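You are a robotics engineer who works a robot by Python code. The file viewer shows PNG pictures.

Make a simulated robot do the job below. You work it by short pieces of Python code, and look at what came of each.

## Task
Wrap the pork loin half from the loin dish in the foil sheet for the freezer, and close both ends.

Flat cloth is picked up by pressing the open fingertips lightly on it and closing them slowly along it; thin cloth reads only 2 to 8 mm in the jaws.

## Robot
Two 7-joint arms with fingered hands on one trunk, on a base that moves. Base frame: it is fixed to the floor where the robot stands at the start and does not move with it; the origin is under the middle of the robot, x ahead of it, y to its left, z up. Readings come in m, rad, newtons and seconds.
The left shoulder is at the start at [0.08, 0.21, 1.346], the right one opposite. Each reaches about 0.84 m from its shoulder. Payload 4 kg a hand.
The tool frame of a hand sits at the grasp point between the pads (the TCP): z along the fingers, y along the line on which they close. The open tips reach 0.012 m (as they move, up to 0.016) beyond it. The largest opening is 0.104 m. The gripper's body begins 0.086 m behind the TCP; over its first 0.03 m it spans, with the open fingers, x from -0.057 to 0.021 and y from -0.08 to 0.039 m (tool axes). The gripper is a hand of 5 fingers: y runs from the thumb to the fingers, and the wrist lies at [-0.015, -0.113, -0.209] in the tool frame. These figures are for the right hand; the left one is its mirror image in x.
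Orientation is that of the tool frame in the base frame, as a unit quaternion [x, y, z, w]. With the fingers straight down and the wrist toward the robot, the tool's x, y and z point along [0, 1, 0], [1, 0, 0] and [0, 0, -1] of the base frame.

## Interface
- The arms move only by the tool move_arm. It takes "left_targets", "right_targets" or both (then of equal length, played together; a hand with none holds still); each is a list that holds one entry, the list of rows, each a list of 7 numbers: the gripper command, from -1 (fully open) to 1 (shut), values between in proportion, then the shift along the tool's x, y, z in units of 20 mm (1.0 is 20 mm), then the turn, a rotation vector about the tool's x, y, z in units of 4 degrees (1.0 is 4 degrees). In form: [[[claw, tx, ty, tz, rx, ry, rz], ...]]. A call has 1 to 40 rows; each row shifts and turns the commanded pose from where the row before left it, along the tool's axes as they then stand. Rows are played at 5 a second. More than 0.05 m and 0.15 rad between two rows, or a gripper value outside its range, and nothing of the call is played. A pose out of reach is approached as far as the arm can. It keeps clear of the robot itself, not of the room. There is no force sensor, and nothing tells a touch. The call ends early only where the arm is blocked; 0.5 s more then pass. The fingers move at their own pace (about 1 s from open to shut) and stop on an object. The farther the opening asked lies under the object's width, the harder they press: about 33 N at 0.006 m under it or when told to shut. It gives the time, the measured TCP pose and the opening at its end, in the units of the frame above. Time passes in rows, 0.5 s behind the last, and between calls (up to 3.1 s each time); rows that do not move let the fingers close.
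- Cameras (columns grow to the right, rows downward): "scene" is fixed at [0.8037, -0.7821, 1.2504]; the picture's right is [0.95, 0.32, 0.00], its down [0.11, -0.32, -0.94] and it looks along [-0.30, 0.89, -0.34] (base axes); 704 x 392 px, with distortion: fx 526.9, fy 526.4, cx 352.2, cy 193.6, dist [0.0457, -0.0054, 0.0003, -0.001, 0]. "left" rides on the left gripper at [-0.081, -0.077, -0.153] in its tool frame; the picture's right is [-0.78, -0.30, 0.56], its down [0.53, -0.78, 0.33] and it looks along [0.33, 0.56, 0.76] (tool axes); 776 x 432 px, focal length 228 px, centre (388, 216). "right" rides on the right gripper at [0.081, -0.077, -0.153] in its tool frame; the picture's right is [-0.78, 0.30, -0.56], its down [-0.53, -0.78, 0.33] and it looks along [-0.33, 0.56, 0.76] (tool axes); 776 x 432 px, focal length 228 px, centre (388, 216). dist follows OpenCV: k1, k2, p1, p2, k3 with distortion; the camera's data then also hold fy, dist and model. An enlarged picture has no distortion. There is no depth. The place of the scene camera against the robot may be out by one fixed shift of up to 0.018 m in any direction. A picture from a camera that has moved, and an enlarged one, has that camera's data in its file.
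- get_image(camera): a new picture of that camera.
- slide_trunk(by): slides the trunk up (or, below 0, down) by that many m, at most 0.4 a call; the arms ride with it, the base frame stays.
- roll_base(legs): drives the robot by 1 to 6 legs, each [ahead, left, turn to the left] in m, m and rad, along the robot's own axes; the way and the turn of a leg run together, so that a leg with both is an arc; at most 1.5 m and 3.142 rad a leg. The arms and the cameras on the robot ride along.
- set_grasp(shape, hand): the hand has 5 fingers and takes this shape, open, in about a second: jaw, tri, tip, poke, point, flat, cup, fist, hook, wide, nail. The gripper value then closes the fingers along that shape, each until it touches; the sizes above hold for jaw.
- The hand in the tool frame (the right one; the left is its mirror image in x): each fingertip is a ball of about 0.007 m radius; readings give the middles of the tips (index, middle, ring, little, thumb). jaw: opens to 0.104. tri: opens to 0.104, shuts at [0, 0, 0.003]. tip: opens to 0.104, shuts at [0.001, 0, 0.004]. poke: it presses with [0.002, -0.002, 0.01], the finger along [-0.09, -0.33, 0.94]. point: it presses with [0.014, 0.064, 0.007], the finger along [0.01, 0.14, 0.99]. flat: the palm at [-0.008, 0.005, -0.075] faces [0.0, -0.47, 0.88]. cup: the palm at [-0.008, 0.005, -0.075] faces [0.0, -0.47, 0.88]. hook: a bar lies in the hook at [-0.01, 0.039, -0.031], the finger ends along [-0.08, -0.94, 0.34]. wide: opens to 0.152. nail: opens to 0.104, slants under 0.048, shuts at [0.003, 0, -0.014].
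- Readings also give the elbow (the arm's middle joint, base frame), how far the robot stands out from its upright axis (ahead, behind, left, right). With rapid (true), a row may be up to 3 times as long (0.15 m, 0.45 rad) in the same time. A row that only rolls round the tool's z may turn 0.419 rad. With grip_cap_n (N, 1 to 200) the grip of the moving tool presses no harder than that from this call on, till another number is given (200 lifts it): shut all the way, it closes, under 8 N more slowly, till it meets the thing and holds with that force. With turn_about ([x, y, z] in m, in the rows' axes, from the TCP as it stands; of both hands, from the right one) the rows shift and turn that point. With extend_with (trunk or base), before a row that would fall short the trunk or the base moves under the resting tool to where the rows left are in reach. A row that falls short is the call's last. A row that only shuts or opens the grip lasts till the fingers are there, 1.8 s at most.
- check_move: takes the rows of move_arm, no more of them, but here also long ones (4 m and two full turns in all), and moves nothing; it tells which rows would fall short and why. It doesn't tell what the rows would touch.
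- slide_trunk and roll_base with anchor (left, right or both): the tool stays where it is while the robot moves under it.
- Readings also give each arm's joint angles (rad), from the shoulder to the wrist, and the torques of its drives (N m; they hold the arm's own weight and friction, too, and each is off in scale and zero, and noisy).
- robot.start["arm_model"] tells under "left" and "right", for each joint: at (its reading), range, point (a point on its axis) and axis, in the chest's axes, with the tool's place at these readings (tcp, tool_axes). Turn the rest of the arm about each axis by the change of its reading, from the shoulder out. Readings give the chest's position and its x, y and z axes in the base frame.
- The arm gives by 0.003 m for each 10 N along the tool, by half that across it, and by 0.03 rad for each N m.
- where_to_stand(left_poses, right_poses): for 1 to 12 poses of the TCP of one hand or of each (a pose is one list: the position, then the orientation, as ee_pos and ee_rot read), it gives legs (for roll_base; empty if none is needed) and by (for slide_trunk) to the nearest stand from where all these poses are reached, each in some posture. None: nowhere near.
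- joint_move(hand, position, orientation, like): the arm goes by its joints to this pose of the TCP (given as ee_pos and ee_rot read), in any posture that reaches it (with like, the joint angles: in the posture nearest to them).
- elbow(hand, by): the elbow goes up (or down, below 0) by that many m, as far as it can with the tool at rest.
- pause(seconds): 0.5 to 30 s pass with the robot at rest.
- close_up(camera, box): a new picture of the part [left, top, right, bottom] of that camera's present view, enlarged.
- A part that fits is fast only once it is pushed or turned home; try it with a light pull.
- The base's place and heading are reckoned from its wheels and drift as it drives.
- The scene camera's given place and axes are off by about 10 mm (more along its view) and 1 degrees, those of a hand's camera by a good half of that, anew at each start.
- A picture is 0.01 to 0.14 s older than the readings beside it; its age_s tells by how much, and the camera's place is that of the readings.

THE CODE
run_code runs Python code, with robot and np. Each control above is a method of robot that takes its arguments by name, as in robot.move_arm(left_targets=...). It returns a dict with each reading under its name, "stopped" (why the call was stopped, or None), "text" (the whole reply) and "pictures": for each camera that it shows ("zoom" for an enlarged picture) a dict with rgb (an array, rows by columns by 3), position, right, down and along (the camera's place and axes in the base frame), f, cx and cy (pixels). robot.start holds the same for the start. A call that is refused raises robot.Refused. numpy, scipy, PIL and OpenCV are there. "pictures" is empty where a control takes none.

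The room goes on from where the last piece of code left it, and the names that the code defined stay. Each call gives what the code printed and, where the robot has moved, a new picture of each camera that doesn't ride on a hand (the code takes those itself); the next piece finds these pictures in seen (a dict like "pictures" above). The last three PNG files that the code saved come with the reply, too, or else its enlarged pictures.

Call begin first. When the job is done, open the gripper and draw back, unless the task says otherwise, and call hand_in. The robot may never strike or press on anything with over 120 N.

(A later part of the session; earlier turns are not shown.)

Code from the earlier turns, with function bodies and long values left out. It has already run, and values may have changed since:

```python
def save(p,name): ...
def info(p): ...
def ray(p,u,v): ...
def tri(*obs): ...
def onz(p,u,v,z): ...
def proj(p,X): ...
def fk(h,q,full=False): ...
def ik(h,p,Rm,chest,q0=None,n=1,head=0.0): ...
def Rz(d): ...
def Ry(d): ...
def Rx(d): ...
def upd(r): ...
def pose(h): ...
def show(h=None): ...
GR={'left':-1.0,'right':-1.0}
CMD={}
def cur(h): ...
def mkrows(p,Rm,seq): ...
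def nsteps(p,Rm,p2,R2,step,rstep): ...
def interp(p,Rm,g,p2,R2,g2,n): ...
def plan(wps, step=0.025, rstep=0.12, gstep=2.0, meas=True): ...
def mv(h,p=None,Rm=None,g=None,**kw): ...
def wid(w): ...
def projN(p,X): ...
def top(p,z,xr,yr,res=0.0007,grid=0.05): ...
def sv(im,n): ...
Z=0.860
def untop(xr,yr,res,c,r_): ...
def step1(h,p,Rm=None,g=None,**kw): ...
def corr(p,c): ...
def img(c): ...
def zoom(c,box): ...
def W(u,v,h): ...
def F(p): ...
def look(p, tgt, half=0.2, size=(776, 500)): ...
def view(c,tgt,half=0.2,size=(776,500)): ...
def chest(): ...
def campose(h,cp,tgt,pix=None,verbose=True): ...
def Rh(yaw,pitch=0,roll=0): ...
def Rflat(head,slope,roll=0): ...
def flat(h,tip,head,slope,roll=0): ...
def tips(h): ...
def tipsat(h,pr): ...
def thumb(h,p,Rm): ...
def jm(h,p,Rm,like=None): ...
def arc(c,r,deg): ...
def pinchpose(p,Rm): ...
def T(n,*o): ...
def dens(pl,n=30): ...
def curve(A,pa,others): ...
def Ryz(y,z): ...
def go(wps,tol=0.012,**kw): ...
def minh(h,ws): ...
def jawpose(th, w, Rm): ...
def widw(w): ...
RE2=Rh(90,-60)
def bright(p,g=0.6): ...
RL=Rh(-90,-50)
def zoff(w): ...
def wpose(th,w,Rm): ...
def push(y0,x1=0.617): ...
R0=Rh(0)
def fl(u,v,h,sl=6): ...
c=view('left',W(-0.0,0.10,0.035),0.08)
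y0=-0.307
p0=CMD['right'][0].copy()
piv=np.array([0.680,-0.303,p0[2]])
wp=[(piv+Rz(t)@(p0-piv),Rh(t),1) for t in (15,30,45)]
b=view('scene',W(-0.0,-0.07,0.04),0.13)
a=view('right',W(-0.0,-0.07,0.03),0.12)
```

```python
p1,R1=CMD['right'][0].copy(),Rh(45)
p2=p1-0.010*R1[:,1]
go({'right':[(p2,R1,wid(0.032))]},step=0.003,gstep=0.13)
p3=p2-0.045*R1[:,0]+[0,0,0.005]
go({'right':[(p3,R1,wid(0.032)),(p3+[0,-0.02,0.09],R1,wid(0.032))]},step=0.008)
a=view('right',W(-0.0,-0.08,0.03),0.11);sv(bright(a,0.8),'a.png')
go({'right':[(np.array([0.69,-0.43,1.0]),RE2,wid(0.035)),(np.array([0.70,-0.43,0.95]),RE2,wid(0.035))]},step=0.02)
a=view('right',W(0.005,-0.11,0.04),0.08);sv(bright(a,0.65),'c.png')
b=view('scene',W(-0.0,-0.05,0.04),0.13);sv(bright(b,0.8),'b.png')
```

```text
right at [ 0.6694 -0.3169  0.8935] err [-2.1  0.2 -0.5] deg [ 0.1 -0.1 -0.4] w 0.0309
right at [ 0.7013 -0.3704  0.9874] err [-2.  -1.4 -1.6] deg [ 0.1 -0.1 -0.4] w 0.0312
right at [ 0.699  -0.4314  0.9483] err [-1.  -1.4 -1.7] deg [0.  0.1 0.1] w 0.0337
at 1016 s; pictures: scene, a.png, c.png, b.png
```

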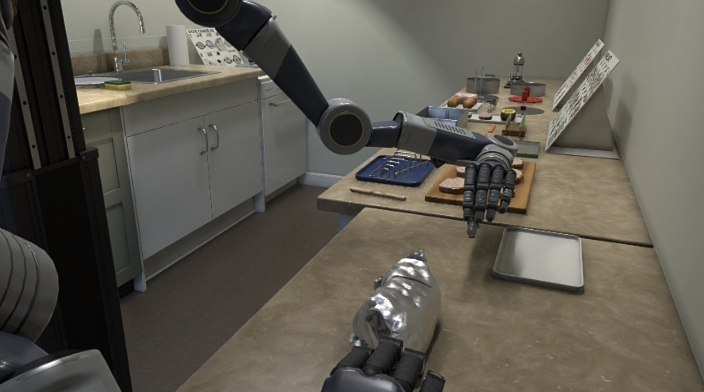

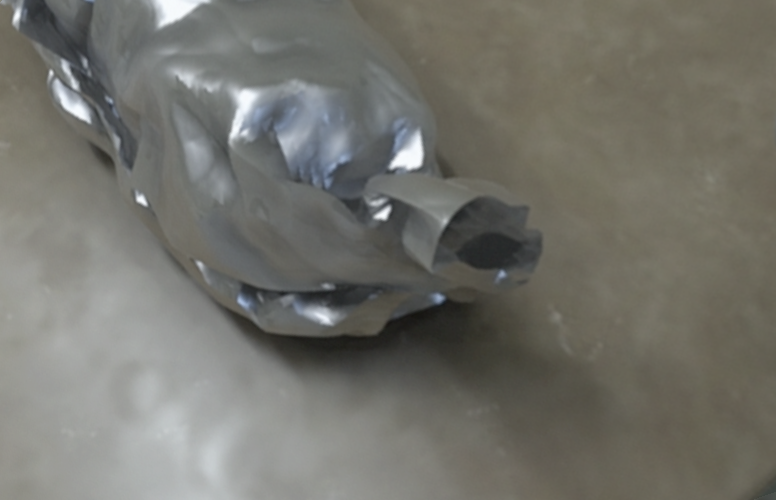

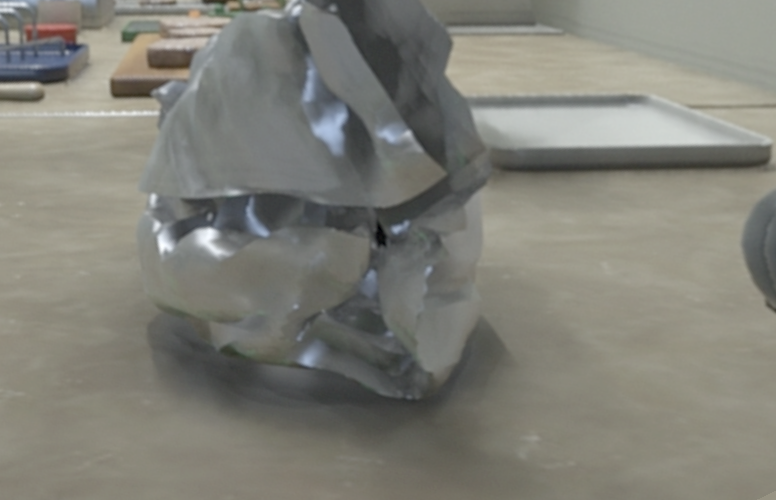

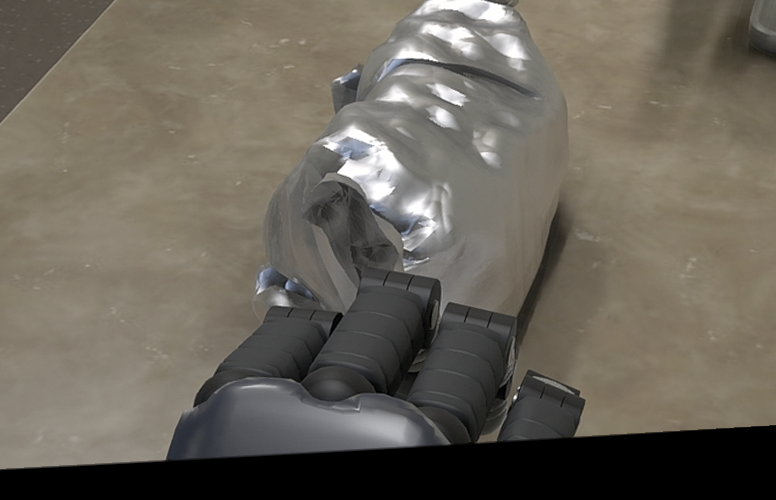

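```python
def ony(p,u,v,y):
    d=p['along']+(u-p['cx'])/p['f']*np.array(p['right'])+(v-p['cy'])/p['f']*np.array(p['down']);o=np.array(p['position'])
    return o+d*(y-o[1])/d[1]
for n,u,v,y in (('hole',380,235,-0.303),('tab corner',445,175,-0.325),('tab far',490,165,-0.32),('lobe bottom',420,398,-0.31),('lobe',320,320,-0.315),('tab top',320,5,-0.305)):
    print(n,F(ony(a,u,v,y)))
```

```text
hole [ 0.0053 -0.098   0.0407]
tab corner [ 0.0147 -0.12    0.057 ]
tab far [ 0.0251 -0.115   0.0579]
lobe bottom [ 0.0129 -0.105   0.006 ]
lobe [-0.0093 -0.11    0.0257]
tab top [-0.0074 -0.1     0.0895]
at 1016 s; pictures: none, as the robot has not moved
```

```python
go({'right':[jawpose(W(0.003,-0.175,0.03),0.09,RE2),jawpose(W(0.003,-0.128,0.018),0.09,RE2)]},step=0.012,gstep=0.13)
print([F(t) for t in tips('right')])
a=view('right',W(0.005,-0.11,0.04),0.10);sv(bright(a,0.7),'a.png')
go({'right':[jawpose(W(0.003,-0.117,0.021),0.05,RE2),jawpose(W(0.003,-0.110,0.026),0.02,RE2),jawpose(W(0.003,-0.108,0.029),0.0,RE2)]},step=0.006,gstep=0.1,grip_cap_n=15)
upd(robot.pause(seconds=0.7))
show('right');print([F(t) for t in tips('right')])
a=view('right',W(0.005,-0.11,0.04),0.10);sv(bright(a,0.7),'b.png')
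p=CMD['right'][0]
go({'right':[(p,RE2,wid(0.03))]},gstep=0.13)
go({'right':[(p-0.06*RE2[:,2],RE2,wid(0.03))]},step=0.008)
go({'right':[(np.array([0.70,-0.43,0.95]),RE2,wid(0.035))]},step=0.02)
a=view('right',W(0.005,-0.11,0.04),0.08);sv(bright(a,0.65),'c.png')
```

```text
right at [ 0.6663 -0.3106  0.9238] err [-1.7 -1.  -0.7] deg [0.  0.1 0.1] w 0.0905
[array([-0.0046, -0.076 ,  0.1077]), array([ 0.0112, -0.0763,  0.1065]), array([ 0.0294, -0.0792,  0.1096]), array([ 0.0449, -0.0932,  0.1165]), array([ 0.0016, -0.1293,  0.0166])]
right at [ 0.6656 -0.3119  0.8959] err [-2.4  0.2 -0.7] deg [0.  0.1 0.1] w 0.0002
right [ 0.6658 -0.3122  0.8961] y [0.001 0.5   0.866] z [-0.002  0.866 -0.5  ] w 0.0002 q [0.742, 0.668, -1.157, 0.639, 2.347, -1.693, -2.065] tq [0.36, 14.87, 1.52, 4.01, 0.78, -0.79, -0.05] el [0.4093, -0.5452, 1.0333]
t 1024.5 stopped None
[array([-0.0083, -0.1023,  0.0368]), array([ 0.0116, -0.1027,  0.0346]), array([ 0.0294, -0.1068,  0.035 ]), array([ 0.0427, -0.1167,  0.0442]), array([ 0.001 , -0.1072,  0.0295])]
right at [ 0.6658 -0.3123  0.8961] err [-2.2 -0.2 -0.5] deg [0.  0.1 0.1] w 0.0292
right at [ 0.6677 -0.3656  0.9248] err [-0.3 -1.5 -1.8] deg [0.  0.1 0.1] w 0.0293
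right at [ 0.6984 -0.4313  0.9491] err [-1.6 -1.3 -0.9] deg [ 0.   0.1 -0.2] w 0.0358
at 1031 s; pictures: scene, a.png, b.png, c.png
```

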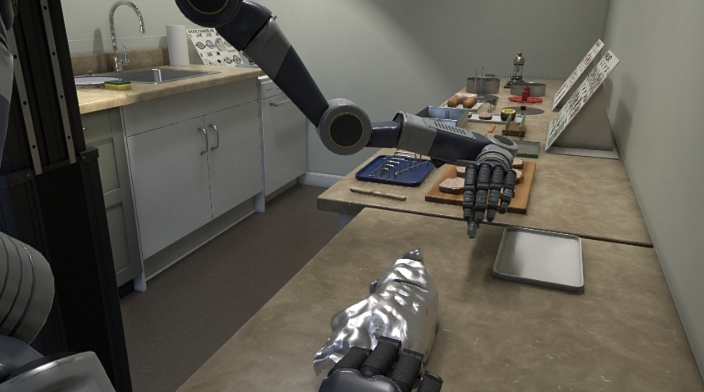

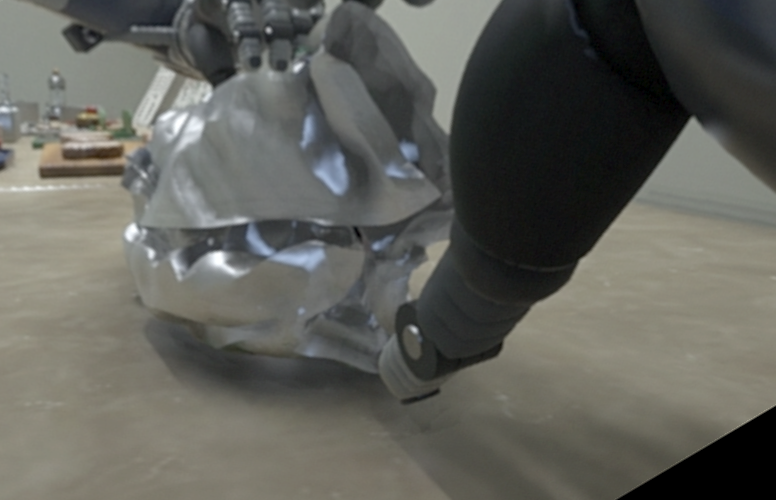

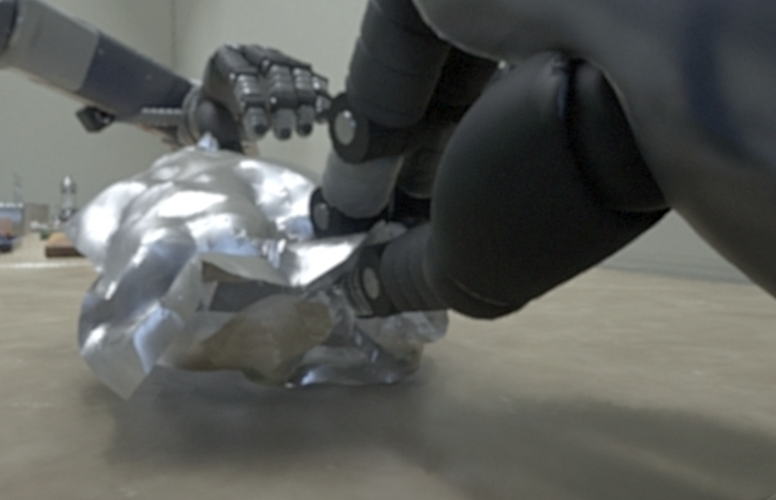

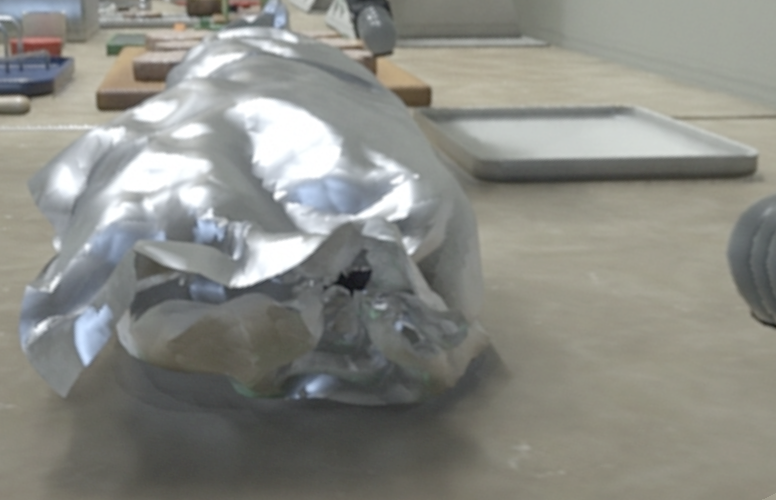

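```python
a0=a
go({'right':[(np.array([0.68,-0.43,1.03]),RE2,wid(0.09)),(np.array([0.67,-0.36,1.04]),Rh(0),wid(0.09))]},step=0.02)
show('right')
a=view('right',W(-0.01,-0.05,0.03),0.15);sv(bright(a,0.8),'b.png')
sv(top(a,0.89,(0.56,0.74),(-0.37,-0.12),res=0.0003,grid=0.02),'a.png');print(a['position'])
b=view('scene',W(-0.01,-0.06,0.04),0.13);sv(bright(b,0.8),'c.png')
```

```text
right at [ 0.6694 -0.3614  1.0379] err [-0.6 -1.4 -2.1] deg [ 0.3 -0.2 -0.4] w 0.0901
right [ 0.6694 -0.3614  1.0379] y [ 1.    -0.007  0.003] z [ 0.003  0.006 -1.   ] w 0.0901 q [0.911, 1.131, -1.424, 2.091, 0.679, -1.564, 1.0] tq [0.73, 12.23, 3.17, 1.38, -0.56, 0.81, -0.1] el [0.4355, -0.6353, 1.142]
t 1036.3 stopped None
[ 0.5953 -0.2847  1.1899]
at 1036 s; pictures: scene, b.png, a.png, c.png
```

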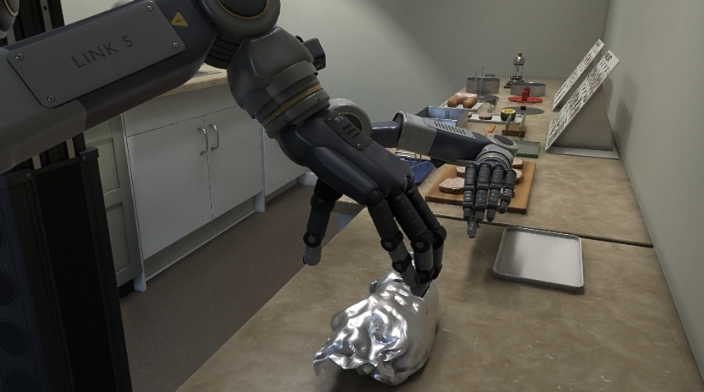

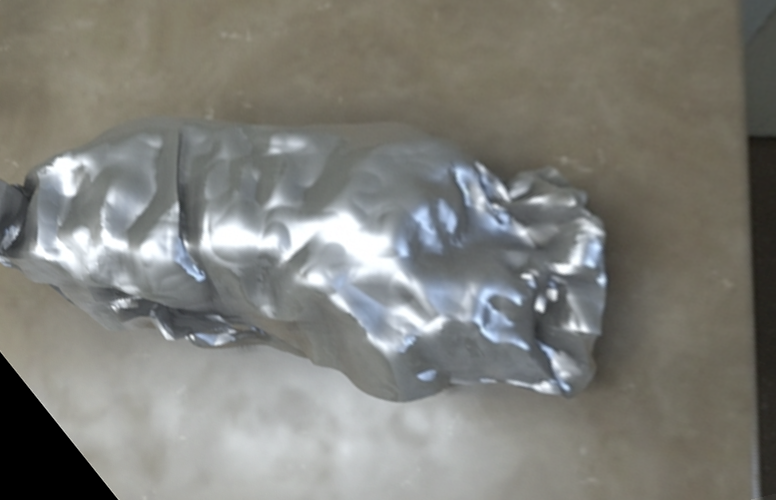

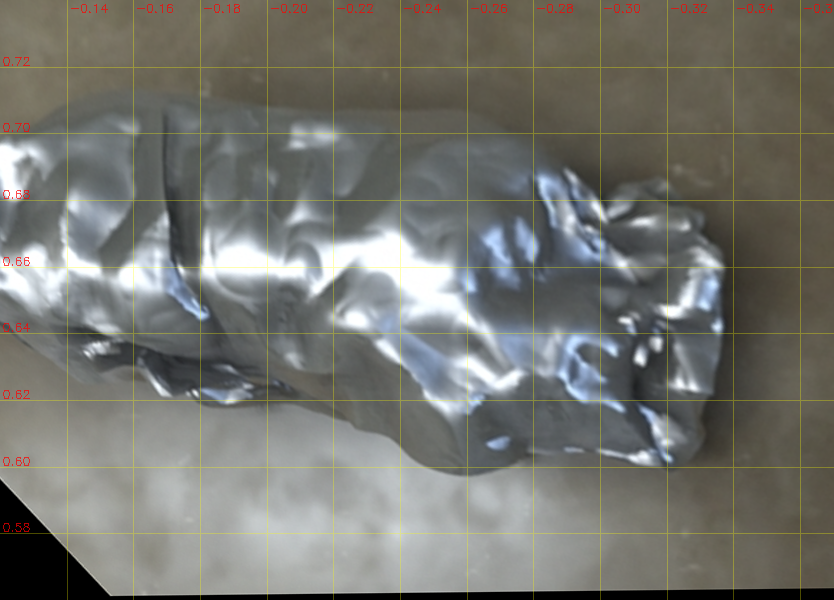

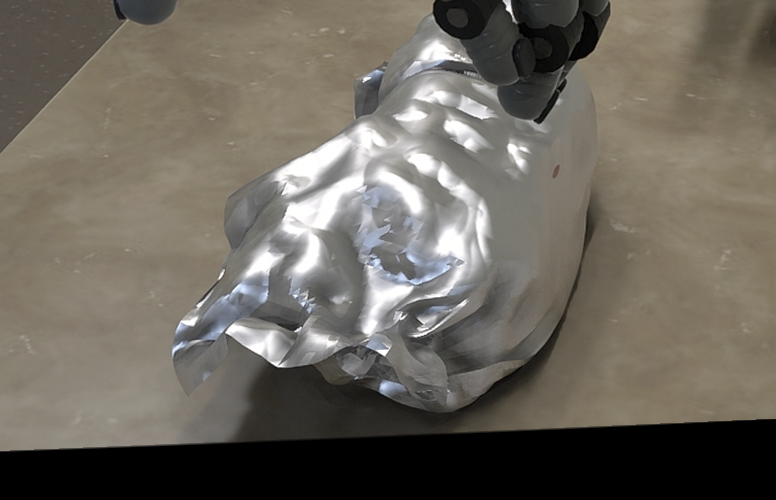

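```python
go({'right':[(np.array([0.66,-0.44,1.03]),Rh(60,-25),wid(0.09))]},step=0.02)
upd(robot.set_grasp(shape='flat',hand='right'));upd(robot.pause(seconds=0.6));GR['right']=-1;CMD.pop('right',None)
def fr(x,y,h,head=90,sl=35):
    P,Rm=flat('right',np.array([x,y,Z+h]),head,sl);return (P,Rm,-1)
for w_ in (fr(0.652,-0.312,0.09),fr(0.652,-0.312,0.016)):
    print([(t-[0,0,Z]).round(3).tolist() for t in tipsat('right',w_)],w_[0])
go({'right':[fr(0.652,-0.312,0.10),fr(0.652,-0.312,0.016)]},step=0.02,check=True)
go({'right':[fr(0.652,-0.312,0.10)]},step=0.02)
go({'right':[fr(0.652,-0.312,0.06)]},step=0.01)
show('right')
a=view('right',W(-0.01,-0.11,0.03),0.10);sv(bright(a,0.7),'a.png')
```

```text
right at [ 0.6581 -0.4414  1.0278] err [-1.9 -1.4 -2.2] deg [ 0.2  0.4 -0.3] w 0.0901
[[0.63, -0.322, 0.097], [0.653, -0.314, 0.086], [0.674, -0.321, 0.096], [0.697, -0.34, 0.11], [0.602, -0.358, 0.124]] [ 0.6416 -0.4201  0.9433]
[[0.63, -0.322, 0.023], [0.653, -0.314, 0.012], [0.674, -0.321, 0.022], [0.697, -0.34, 0.036], [0.602, -0.358, 0.05]] [ 0.6416 -0.4201  0.8693]
every row is in reach
right fingertips at the last pose, as now bent (base frame): [[0.63, -0.322, 0.883], [0.653, -0.315, 0.873], [0.675, -0.32, 0.882], [0.697, -0.341, 0.897], [0.602, -0.359, 0.909]]
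right at [ 0.6424 -0.42    0.9543] err [0.8 0.1 1. ] deg [-0.3 -0.1  0.2] w 0.0962
right at [ 0.6406 -0.4196  0.9127] err [-1.   0.5 -0.6] deg [-0.1 -0.1  0. ] w 0.0962
right [ 0.6406 -0.4196  0.9127] y [ 0.     0.992 -0.124] z [ 0.002 -0.124 -0.992] w 0.0962 q [1.093, 1.152, -1.656, 1.545, 1.632, -1.253, -1.187] tq [0.79, 13.7, 3.78, 2.04, 0.44, 0.54, -0.11] el [0.3961, -0.6628, 1.1578]
t 1043.8 stopped None
at 1044 s; pictures: scene, a.png
```

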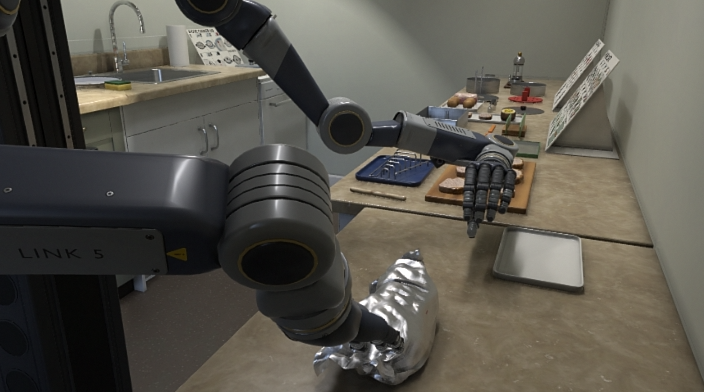

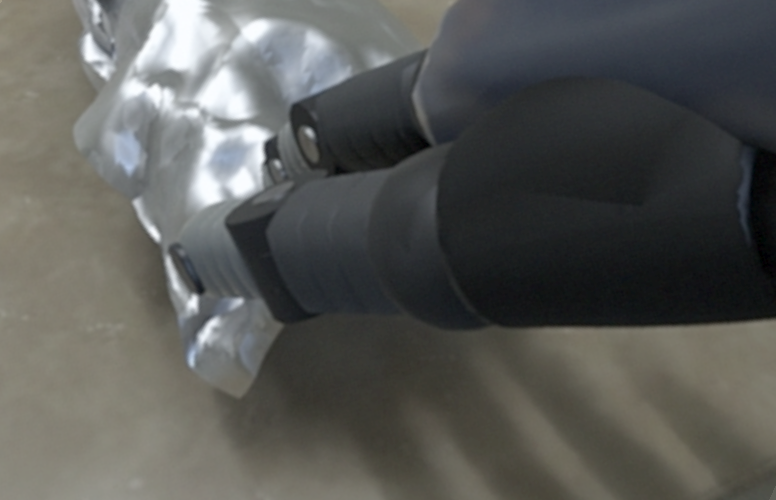

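```python
go({'right':[fr(0.652,-0.322,0.055),fr(0.652,-0.321,0.035),fr(0.652,-0.317,0.023),fr(0.652,-0.309,0.018)]},step=0.004)
show('right');print([F(t) for t in tips('right')])
a=view('right',W(-0.01,-0.11,0.03),0.10);sv(bright(a,0.7),'a.png')
go({'right':[fr(0.652,-0.335,0.024),fr(0.66,-0.37,0.05)]},step=0.008)
b=view('scene',W(-0.01,-0.06,0.04),0.13);sv(bright(b,0.8),'b.png')
go({'right':[fr(0.72,-0.41,0.06,88,20),fr(0.735,-0.42,0.05,88,15)]},step=0.015)
show('right')
a=view('right',W(-0.005,-0.11,0.03),0.085);sv(bright(a,0.65),'c.png');print(a['position'])
```

```text
right at [ 0.6427 -0.4169  0.871 ] err [ 1.1  0.2 -0.3] deg [-0.1 -0.2  0. ] w 0.0962
right [ 0.6427 -0.4169  0.871 ] y [ 0.     0.992 -0.124] z [ 0.004 -0.124 -0.992] w 0.0962 q [1.077, 1.086, -1.712, 1.473, 1.59, -1.19, -1.244] tq [0.11, 13.95, 3.74, 2.7, 0.48, 0.45, -0.02] el [0.3971, -0.6525, 1.1352]
t 1047.3 stopped None
[array([-0.0337, -0.1135,  0.0243]), array([-0.0115, -0.1078,  0.0137]), array([ 0.0104, -0.1123,  0.0233]), array([ 0.0327, -0.1318,  0.0379]), array([-0.0631, -0.1497,  0.0499])]
right at [ 0.6495 -0.4785  0.9031] err [-0.1 -0.4 -0.2] deg [-0.1 -0.2  0. ] w 0.0962
right at [ 0.7213 -0.5177  0.8672] err [0.2 1.2 0.4] deg [-0.  -0.2 -0.1] w 0.0962
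right [ 0.7213 -0.5177  0.8672] y [0.035 0.974 0.225] z [ 0.012  0.224 -0.974] w 0.0962 q [0.864, 1.075, -1.384, 0.595, 1.983, -1.531, -1.948] tq [-0.17, 20.64, 2.5, 1.95, 0.8, -0.58, -0.09] el [0.4422, -0.6201, 1.1332]
t 1051.7 stopped None
[ 0.6377 -0.6211  0.9996]
at 1052 s; pictures: scene, a.png, b.png, c.png
```

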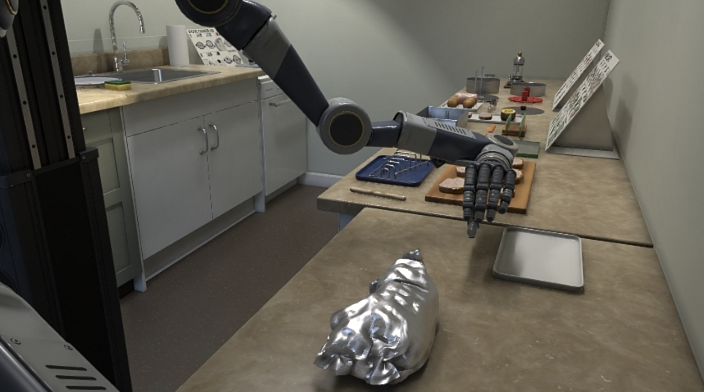

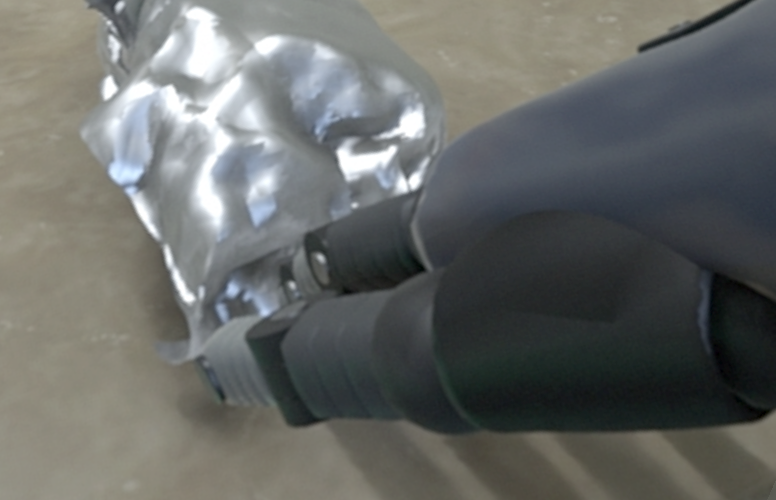

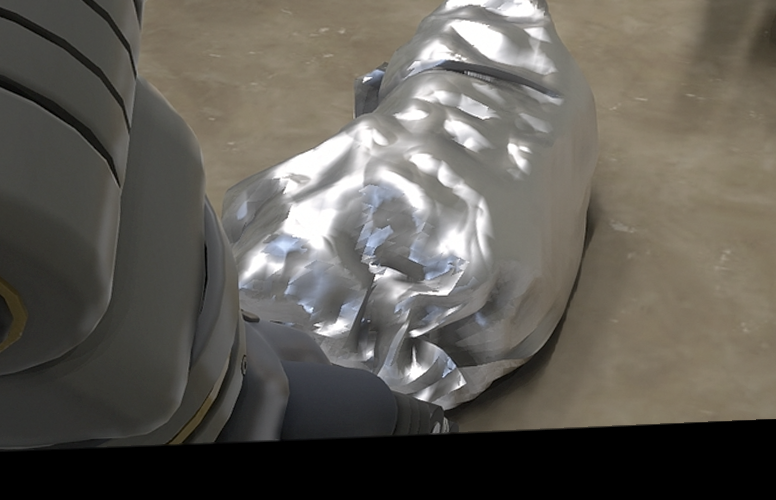

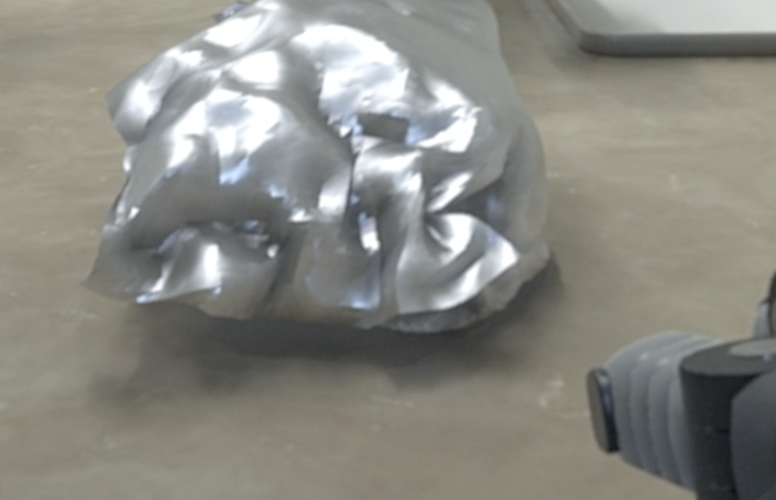

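```python
go({'left':[(np.array([0.72,0.0,1.0]),RL,wid(0.035)),(np.array([0.69,-0.03,1.02]),Rh(-60,-50),wid(0.035)),(np.array([0.62,-0.10,1.0]),Rh(-35,-50),wid(0.035))]},step=0.02)
upd(robot.set_grasp(shape='flat',hand='left'));upd(robot.pause(seconds=0.6));GR['left']=-1;CMD.pop('left',None)
def fl2(x,y,h,head=-15,sl=30):
    P,Rm=flat('left',np.array([x,y,Z+h]),head,sl);return (P,Rm,-1)
go({'left':[fl2(0.64,-0.16,0.13,-15,20),fl2(0.59,-0.19,0.07,-15,20)]},step=0.015,check=True)
go({'left':[fl2(0.64,-0.16,0.13,-15,20)]},step=0.02)
show('left')
c=view('left',W(-0.02,-0.02,0.03),0.17);sv(bright(c,0.7),'c.png');print(c['position'])
```

```text
left at [ 0.6191 -0.1001  0.9988] err [-0.9 -0.1 -1.2] deg [-0.1  0.   0.3] w 0.0343
every row is in reach
left fingertips at the last pose, as now bent (base frame): [[0.575, -0.207, 0.933], [0.591, -0.187, 0.93], [0.588, -0.164, 0.933], [0.571, -0.137, 0.941], [0.526, -0.224, 0.949]]
left at [ 0.5394 -0.1414  0.9551] err [ 1.3  2.1 -0.5] deg [ 0.4 -0.1  0.3] w 0.0961
left [ 0.5394 -0.1414  0.9551] y [ 0.958 -0.252  0.139] z [ 0.136 -0.029 -0.99 ] w 0.0961 q [0.457, -0.559, -0.881, 2.334, -0.396, -1.134, -0.079] tq [0.11, -2.54, -1.76, 4.53, 0.33, 0.8, 0.01] el [0.1304, -0.0507, 1.0276]
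t 1059.5 stopped None
[ 0.4236 -0.1962  1.0901]
at 1059 s; pictures: scene, c.png
```

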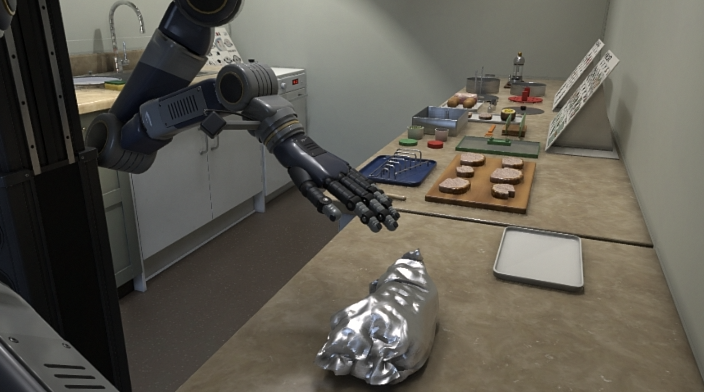

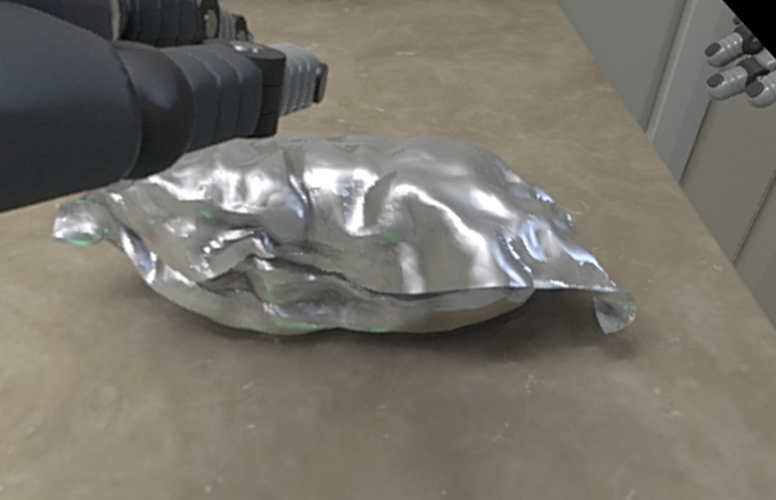

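```python
T('edge',(c,535,288),(a,108,98));T('corner',(c,605,332),(a,83,283))
go({'left':[fl2(0.620,-0.250,0.10,-5,28)]},step=0.02)
go({'left':[fl2(0.620,-0.250,0.066,-5,28),fl2(0.611,-0.250,0.046,-5,28),fl2(0.607,-0.250,0.028,-5,28),fl2(0.611,-0.250,0.022,-5,28)]},step=0.004)
show('left');print([F(t) for t in tips('left')])
a=view('right',W(-0.02,-0.09,0.03),0.10);sv(bright(a,0.7),'a.png')
go({'left':[fl2(0.585,-0.245,0.03,-5,28),fl2(0.58,-0.21,0.08,-10,22)]},step=0.008)
a=view('right',W(-0.02,-0.09,0.03),0.10);sv(bright(a,0.7),'b.png')
c=view('left',W(-0.02,-0.04,0.03),0.15);sv(bright(c,0.7),'c.png');print(c['position'])
```

```text
edge [-0.0703 -0.0672  0.0533] [0.0022, 0.0022]
corner [-0.072  -0.1016  0.0215] [0.0008, 0.0008]
left at [ 0.5137 -0.2488  0.9399] err [ 0.7  2.3 -0.3] deg [ 0.5 -0.   0.1] w 0.0961
left at [ 0.5048 -0.2491  0.862 ] err [ 0.8  2.  -0.2] deg [ 0.5 -0.   0.1] w 0.0961
left [ 0.5048 -0.2491  0.862 ] y [ 0.996 -0.086 -0.   ] z [ 0.     0.008 -1.   ] w 0.0961 q [0.471, -0.36, -1.356, 1.859, -0.792, -1.276, 0.737] tq [-0.12, -2.01, -1.85, 4.83, -0.8, 0.59, 0.07] el [0.1838, -0.0225, 0.996]
t 1066.3 stopped None
[array([-0.0651, -0.0643,  0.0268]), array([-0.0539, -0.0429,  0.0223]), array([-0.0594, -0.0198,  0.0261]), array([-0.0797,  0.0035,  0.0382]), array([-0.108 , -0.0893,  0.0485])]
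left at [ 0.4761 -0.2005  0.909 ] err [ 0.2  1.7 -0.2] deg [0.4 0.3 0.2] w 0.0961
[ 0.3728 -0.266   1.049 ]
at 1069 s; pictures: scene, a.png, b.png, c.png
```

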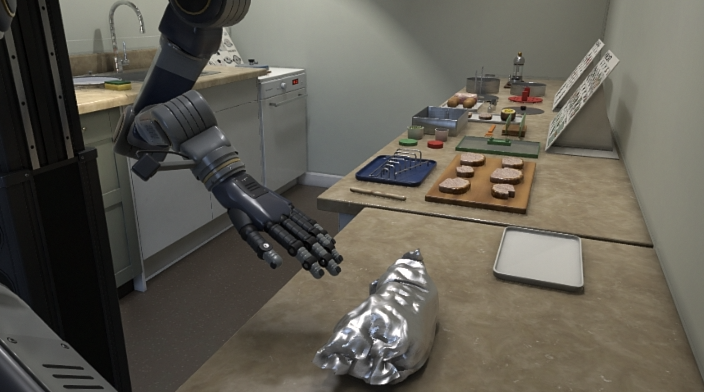

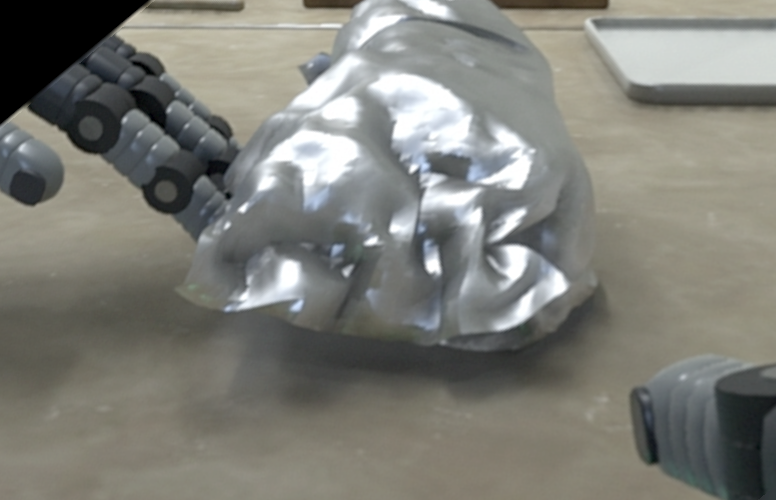

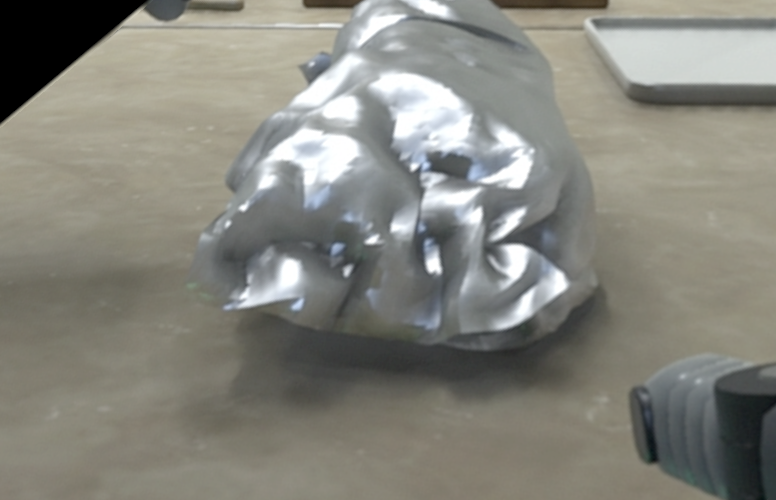

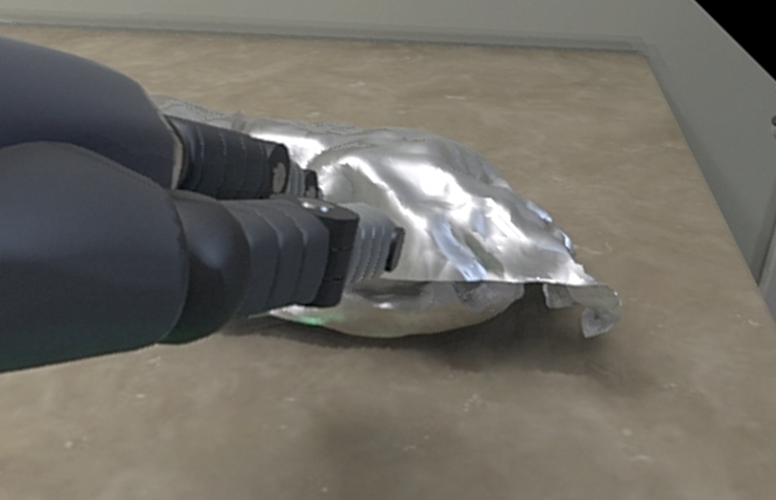

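```python
go({'left':[fl2(0.612,-0.300,0.085,0,28)]},step=0.02,check=True)
go({'left':[fl2(0.612,-0.300,0.085,0,28)]},step=0.02)
go({'left':[fl2(0.613,-0.300,0.050,0,28),fl2(0.610,-0.300,0.032,0,28),fl2(0.612,-0.300,0.018,0,28),fl2(0.626,-0.299,0.015,0,28)]},step=0.004)
show('left');print([F(t) for t in tips('left')])
a=view('right',W(-0.02,-0.09,0.03),0.10);sv(bright(a,0.7),'a.png')
go({'left':[fl2(0.590,-0.298,0.025,0,28),fl2(0.58,-0.27,0.07,-5,25),fl2(0.60,-0.17,0.11,-12,15)]},step=0.01)
a=view('right',W(-0.02,-0.09,0.03),0.10);sv(bright(a,0.7),'b.png')
c=view('left',W(-0.02,-0.02,0.03),0.16);sv(bright(c,0.7),'c.png');print(c['position'])
```

```text
every row is in reach
left fingertips at the last pose, as now bent (base frame): [[0.603, -0.32, 0.949], [0.613, -0.297, 0.944], [0.605, -0.275, 0.949], [0.583, -0.253, 0.961], [0.563, -0.348, 0.971]]
left at [ 0.507  -0.3088  0.9244] err [ 1.5  1.6 -0.8] deg [ 0.7 -0.1  0.2] w 0.0961
left at [ 0.5208 -0.3064  0.8543] err [ 1.3  3.  -0.9] deg [ 0.4 -0.2  0.2] w 0.0961
left [ 0.5208 -0.3064  0.8543] y [1.    0.003 0.004] z [ 0.004  0.007 -1.   ] w 0.0961 q [-1.347, 0.19, 0.161, 1.609, -0.63, -1.531, 1.127] tq [0.4, 10.79, -0.38, 5.01, -1.16, 0.42, 0.01] el [0.297, -0.024, 0.9757]
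t 1077.8 stopped None
[array([-0.0478, -0.113 ,  0.0195]), array([-0.0384, -0.0915,  0.0151]), array([-0.0461, -0.0682,  0.0189]), array([-0.0684, -0.0467,  0.0308]), array([-0.0884, -0.1417,  0.0412])]
left at [ 0.5011 -0.1567  0.9251] err [ 0.4  2.8 -1.7] deg [0.5 0.  0.1] w 0.0961
[ 0.3784 -0.2171  1.0521]
at 1083 s; pictures: scene, a.png, b.png, c.png
```

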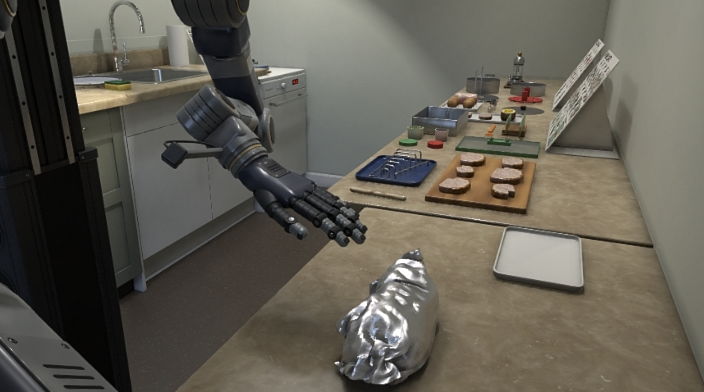

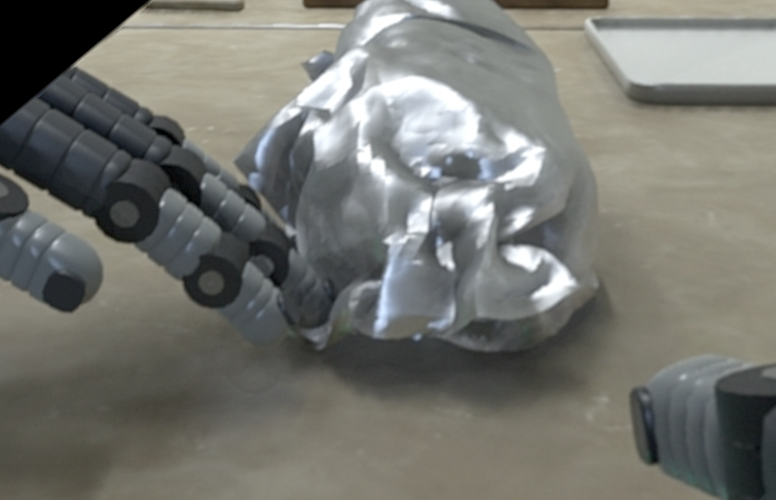

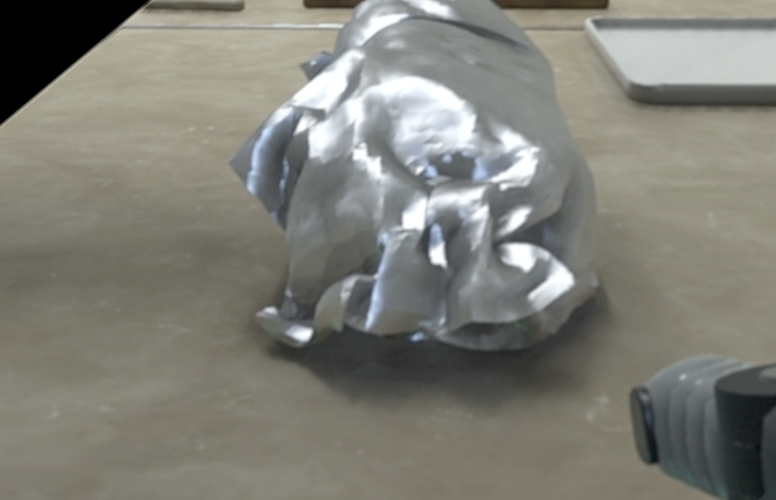

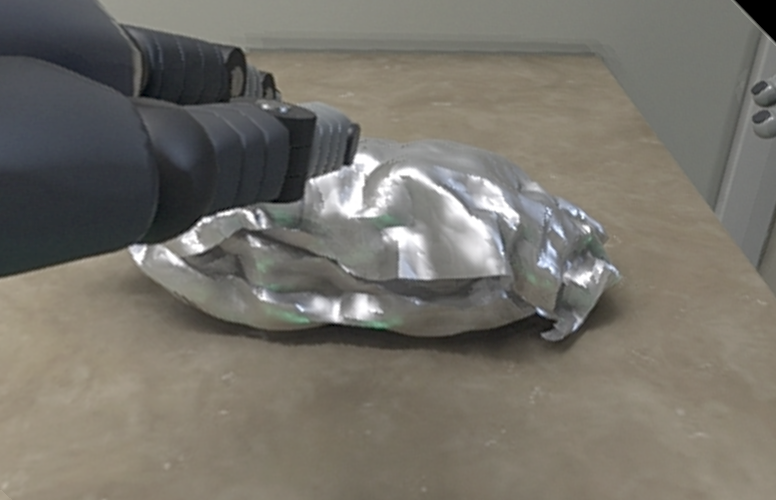

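```python
T('pop',(c,500,276),(a,232,163));T('arch',(c,250,218),(a,305,67))
go({'left':[fl2(0.616,-0.262,0.10,-3,28)]},step=0.02)
go({'left':[fl2(0.616,-0.262,0.066,-3,28),fl2(0.611,-0.262,0.044,-3,28),fl2(0.616,-0.262,0.034,-3,28)]},step=0.004)
a=view('right',W(-0.02,-0.09,0.03),0.10);sv(bright(a,0.7),'a.png')
go({'left':[fl2(0.592,-0.262,0.045,-3,28),fl2(0.60,-0.22,0.09,-5,28),fl2(0.630,-0.168,0.10,-8,28)]},step=0.01)
go({'left':[fl2(0.630,-0.168,0.068,-8,28),fl2(0.624,-0.168,0.052,-8,28),fl2(0.624,-0.168,0.042,-8,28)]},step=0.004)
show('left');print([F(t) for t in tips('left')])
go({'left':[fl2(0.598,-0.165,0.052,-8,28),fl2(0.59,-0.11,0.09,-20,12)]},step=0.008)
a=view('right',W(-0.02,-0.09,0.03),0.10);sv(bright(a,0.7),'b.png')
c=view('left',W(-0.02,-0.0,0.03),0.16);sv(bright(c,0.7),'c.png');print(c['position'])
```

```text
pop [-0.0625 -0.0585  0.0447] [0.0004, 0.0004]
arch [-0.0443  0.0306  0.0567] [0.0022, 0.0022]
left at [ 0.5095 -0.2643  0.9377] err [ 0.4  2.5 -2.5] deg [0.6 0.1 0. ] w 0.0961
left at [ 0.5093 -0.2634  0.873 ] err [ 0.2  3.4 -1.2] deg [ 0.5 -0.  -0.1] w 0.0961
left at [ 0.5243 -0.1618  0.94  ] err [ 1.2  1.7 -0.2] deg [ 0.3 -0.   0.1] w 0.0961
left at [ 0.5183 -0.1608  0.8821] err [ 1.2  2.7 -0.1] deg [ 0.3 -0.   0.3] w 0.0961
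left [ 0.5183 -0.1608  0.8821] y [ 0.991 -0.134 -0.   ] z [ 0.     0.006 -1.   ] w 0.0961 q [-1.258, -0.291, 0.298, 2.119, -0.4, -1.407, 0.836] tq [-0.01, 1.33, 0.17, 4.98, -0.85, 0.56, 0.07] el [0.2507, 0.1081, 0.9919]
t 1096.0 stopped None
[array([-0.0526,  0.0195,  0.0469]), array([-0.0405,  0.0402,  0.0422]), array([-0.0449,  0.0637,  0.0461]), array([-0.064 ,  0.088 ,  0.0582]), array([-0.0967, -0.0033,  0.0688])]
left at [ 0.4967 -0.0848  0.9017] err [1.3 1.8 0.1] deg [0.3 0.3 0.1] w 0.0961
[ 0.3617 -0.1216  1.0229]
at 1099 s; pictures: scene, a.png, b.png, c.png
```

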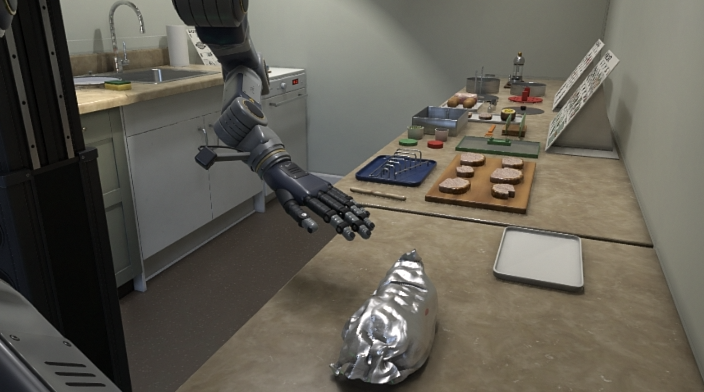

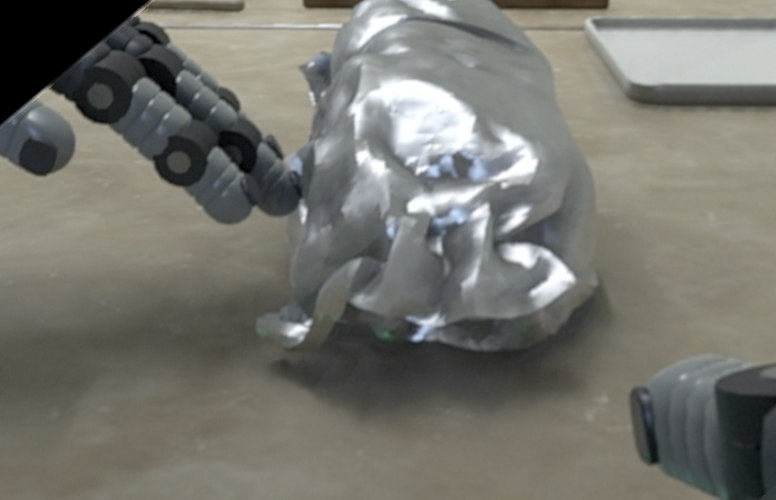

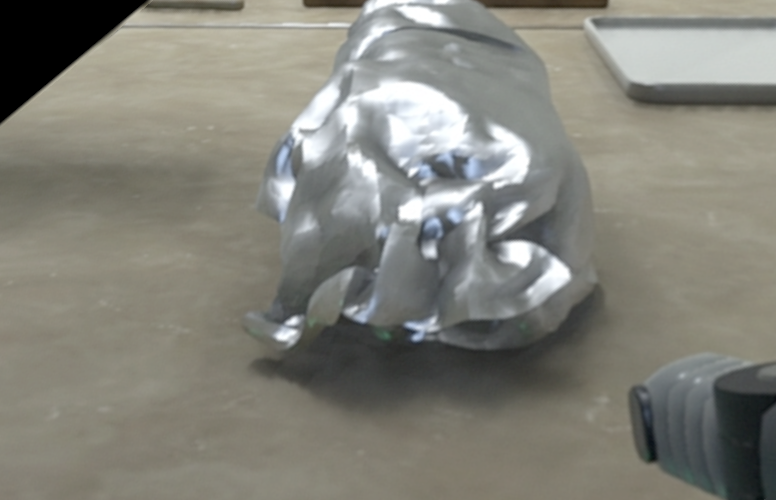

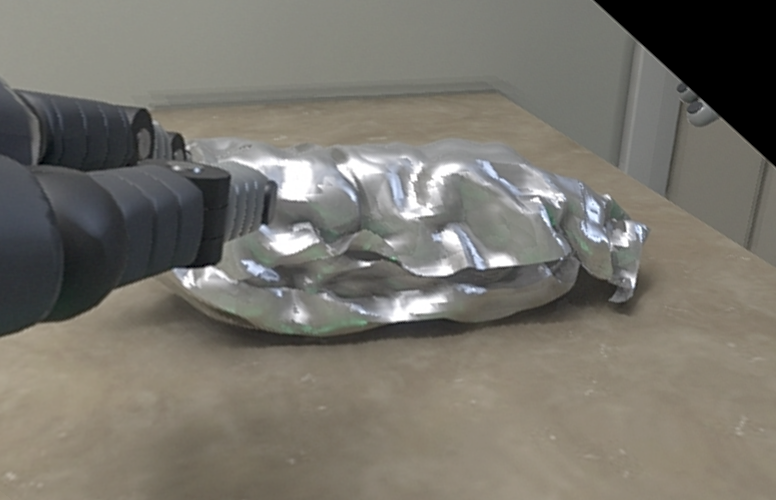

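```python
go({'left':[(np.array([0.56,-0.06,1.02]),Rh(-20,-20),-1)]},step=0.02)
upd(robot.set_grasp(shape='jaw',hand='left'));GR['left']=-1;CMD.pop('left',None)
go({'left':[(np.array([0.64,0.0,1.06]),Rh(-25,-25),wid(0.035))]},step=0.02)
upd(robot.elbow(hand='left',by=-0.12));CMD.pop('left',None);show('left')
try:
    jm('left',np.array([0.66,0.0,1.06]),Rh(-45,-35),like=np.array([0.3,0.4,0.2,1.8,1.0,-1.7,-0.8]))
except robot.Refused as e: print(e)
wp=[(np.array([0.69,0.02,1.02]),Rh(-70,-50),wid(0.035)),(np.array([0.728,0.0,0.945]),Rh(-90,-50),wid(0.035))]
go({'left':wp},step=0.02,check=True)
```

```text
left at [ 0.5606 -0.0586  1.0148] err [ 0.6  1.4 -5.2] deg [ 0.5  0.3 -0.1] w 0.0961
left at [0.6387 0.0006 1.0618] err [-1.3  0.6  1.8] deg [-0.1 -0.2  0.2] w 0.0359
left [0.639  0.001  1.0615] y [ 0.82  -0.38   0.427] z [ 0.387 -0.181 -0.904] w 0.0341 q [-1.379, -0.429, 1.649, 2.297, 0.874, -1.203, -0.272] tq [-0.39, -3.66, 1.57, 3.43, 0.37, 0.88, 0.0] el [0.2476, 0.1302, 1.0047]
t 1105.5 stopped None
ik 0.0 [ 0.34  0.21  0.27  1.98  1.16 -1.64 -0.94]
left [0.66   0.0005 1.0611] y [ 0.579 -0.578  0.575] z [ 0.404 -0.408 -0.818] w 0.0341 q [0.302, 0.206, 0.321, 1.991, 1.164, -1.649, -0.948] tq [-0.28, 9.79, -0.06, 3.85, 1.42, 0.54, 0.06] el [0.3346, 0.0163, 0.9797]
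t 1109.2 stopped None
every row is in reach
left fingertips at the last pose, as now bent (base frame): [[0.722, -0.019, 0.96], [0.739, -0.019, 0.961], [0.756, -0.016, 0.963], [0.771, -0.009, 0.973], [0.728, 0.014, 0.923]]
at 1109 s; pictures: scene
```

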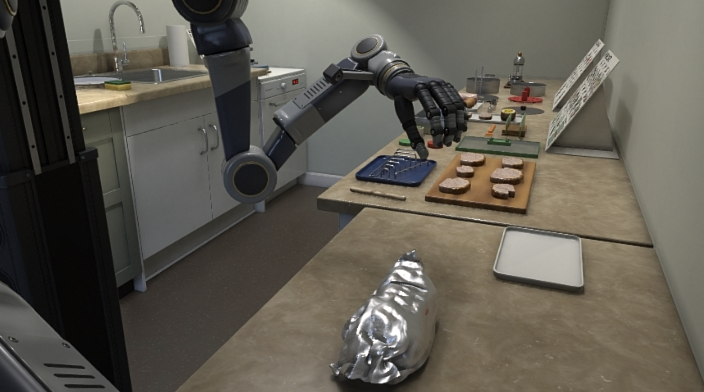

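```python
go({'left':wp},step=0.02)
c=view('left',W(-0.0,0.10,0.035),0.08);sv(bright(c,0.65),'c.png')
b=view('scene',W(0.0,-0.04,0.035),0.12);sv(bright(b,0.85),'b.png')
go({'right':[fr(0.72,-0.43,0.09,88,15)]},step=0.02)
upd(robot.set_grasp(shape='jaw',hand='right'));GR['right']=-1;CMD.pop('right',None)
go({'right':[(np.array([0.69,-0.45,0.96]),RE2,wid(0.035)),(np.array([0.69,-0.44,0.915]),RE2,wid(0.035))]},step=0.015)
show('right');print([np.round(t,3) for t in tips('right')])
a=view('right',W(-0.005,-0.11,0.03),0.08);sv(bright(a,0.6),'a.png');print(a['position'])
```

```text
left at [0.7292 0.001  0.9437] err [ 1.2  1.  -1.3] deg [ 0.4 -0.1 -0.2] w 0.0341
right at [ 0.7068 -0.529   0.9083] err [ 0.7 -0.1  1.5] deg [-0.1 -0.3 -0.1] w 0.0962
right at [ 0.6895 -0.4469  0.9478] err [-0.5 -6.9 32.8] deg [ 0.   0.2 -0. ] w 0.034
right [ 0.6895 -0.4469  0.9478] y [0.003 0.5   0.866] z [-0.001  0.866 -0.5  ] w 0.034 q [0.738, 0.998, -1.588, 0.26, 2.864, -2.004, -2.126] tq [0.39, 19.23, 1.32, 0.97, 0.65, -0.86, -0.06] el [0.4623, -0.5948, 1.1129]
t 1116.1 stopped None
Traceback (most recent call last):
  File "code190", line 6, in <module>
    go({'right':[(np.array([0.69,-0.45,0.96]),RE2,wid(0.035)),(np.array([0.69,-0.44,0.915]),RE2,wid(0.035))]},step=0.015)
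    ~~^^^^^^^^^^^^^^^^^^^^^^^^^^^^^^^^^^^^^^^^^^^^^^^^^^^^^^^^^^^^^^^^^^^^^^^^^^^^^^^^^^^^^^^^^^^^^^^^^^^^^^^^^^^^^^^^^^^
  File "code103", line 8, in go
    CMD.pop(h,None);show(h);raise RuntimeError('fell short')
                            ^^^^^^^^^^^^^^^^^^^^^^^^^^^^^^^^
RuntimeError: fell short
at 1116 s; pictures: scene, c.png, b.png
```

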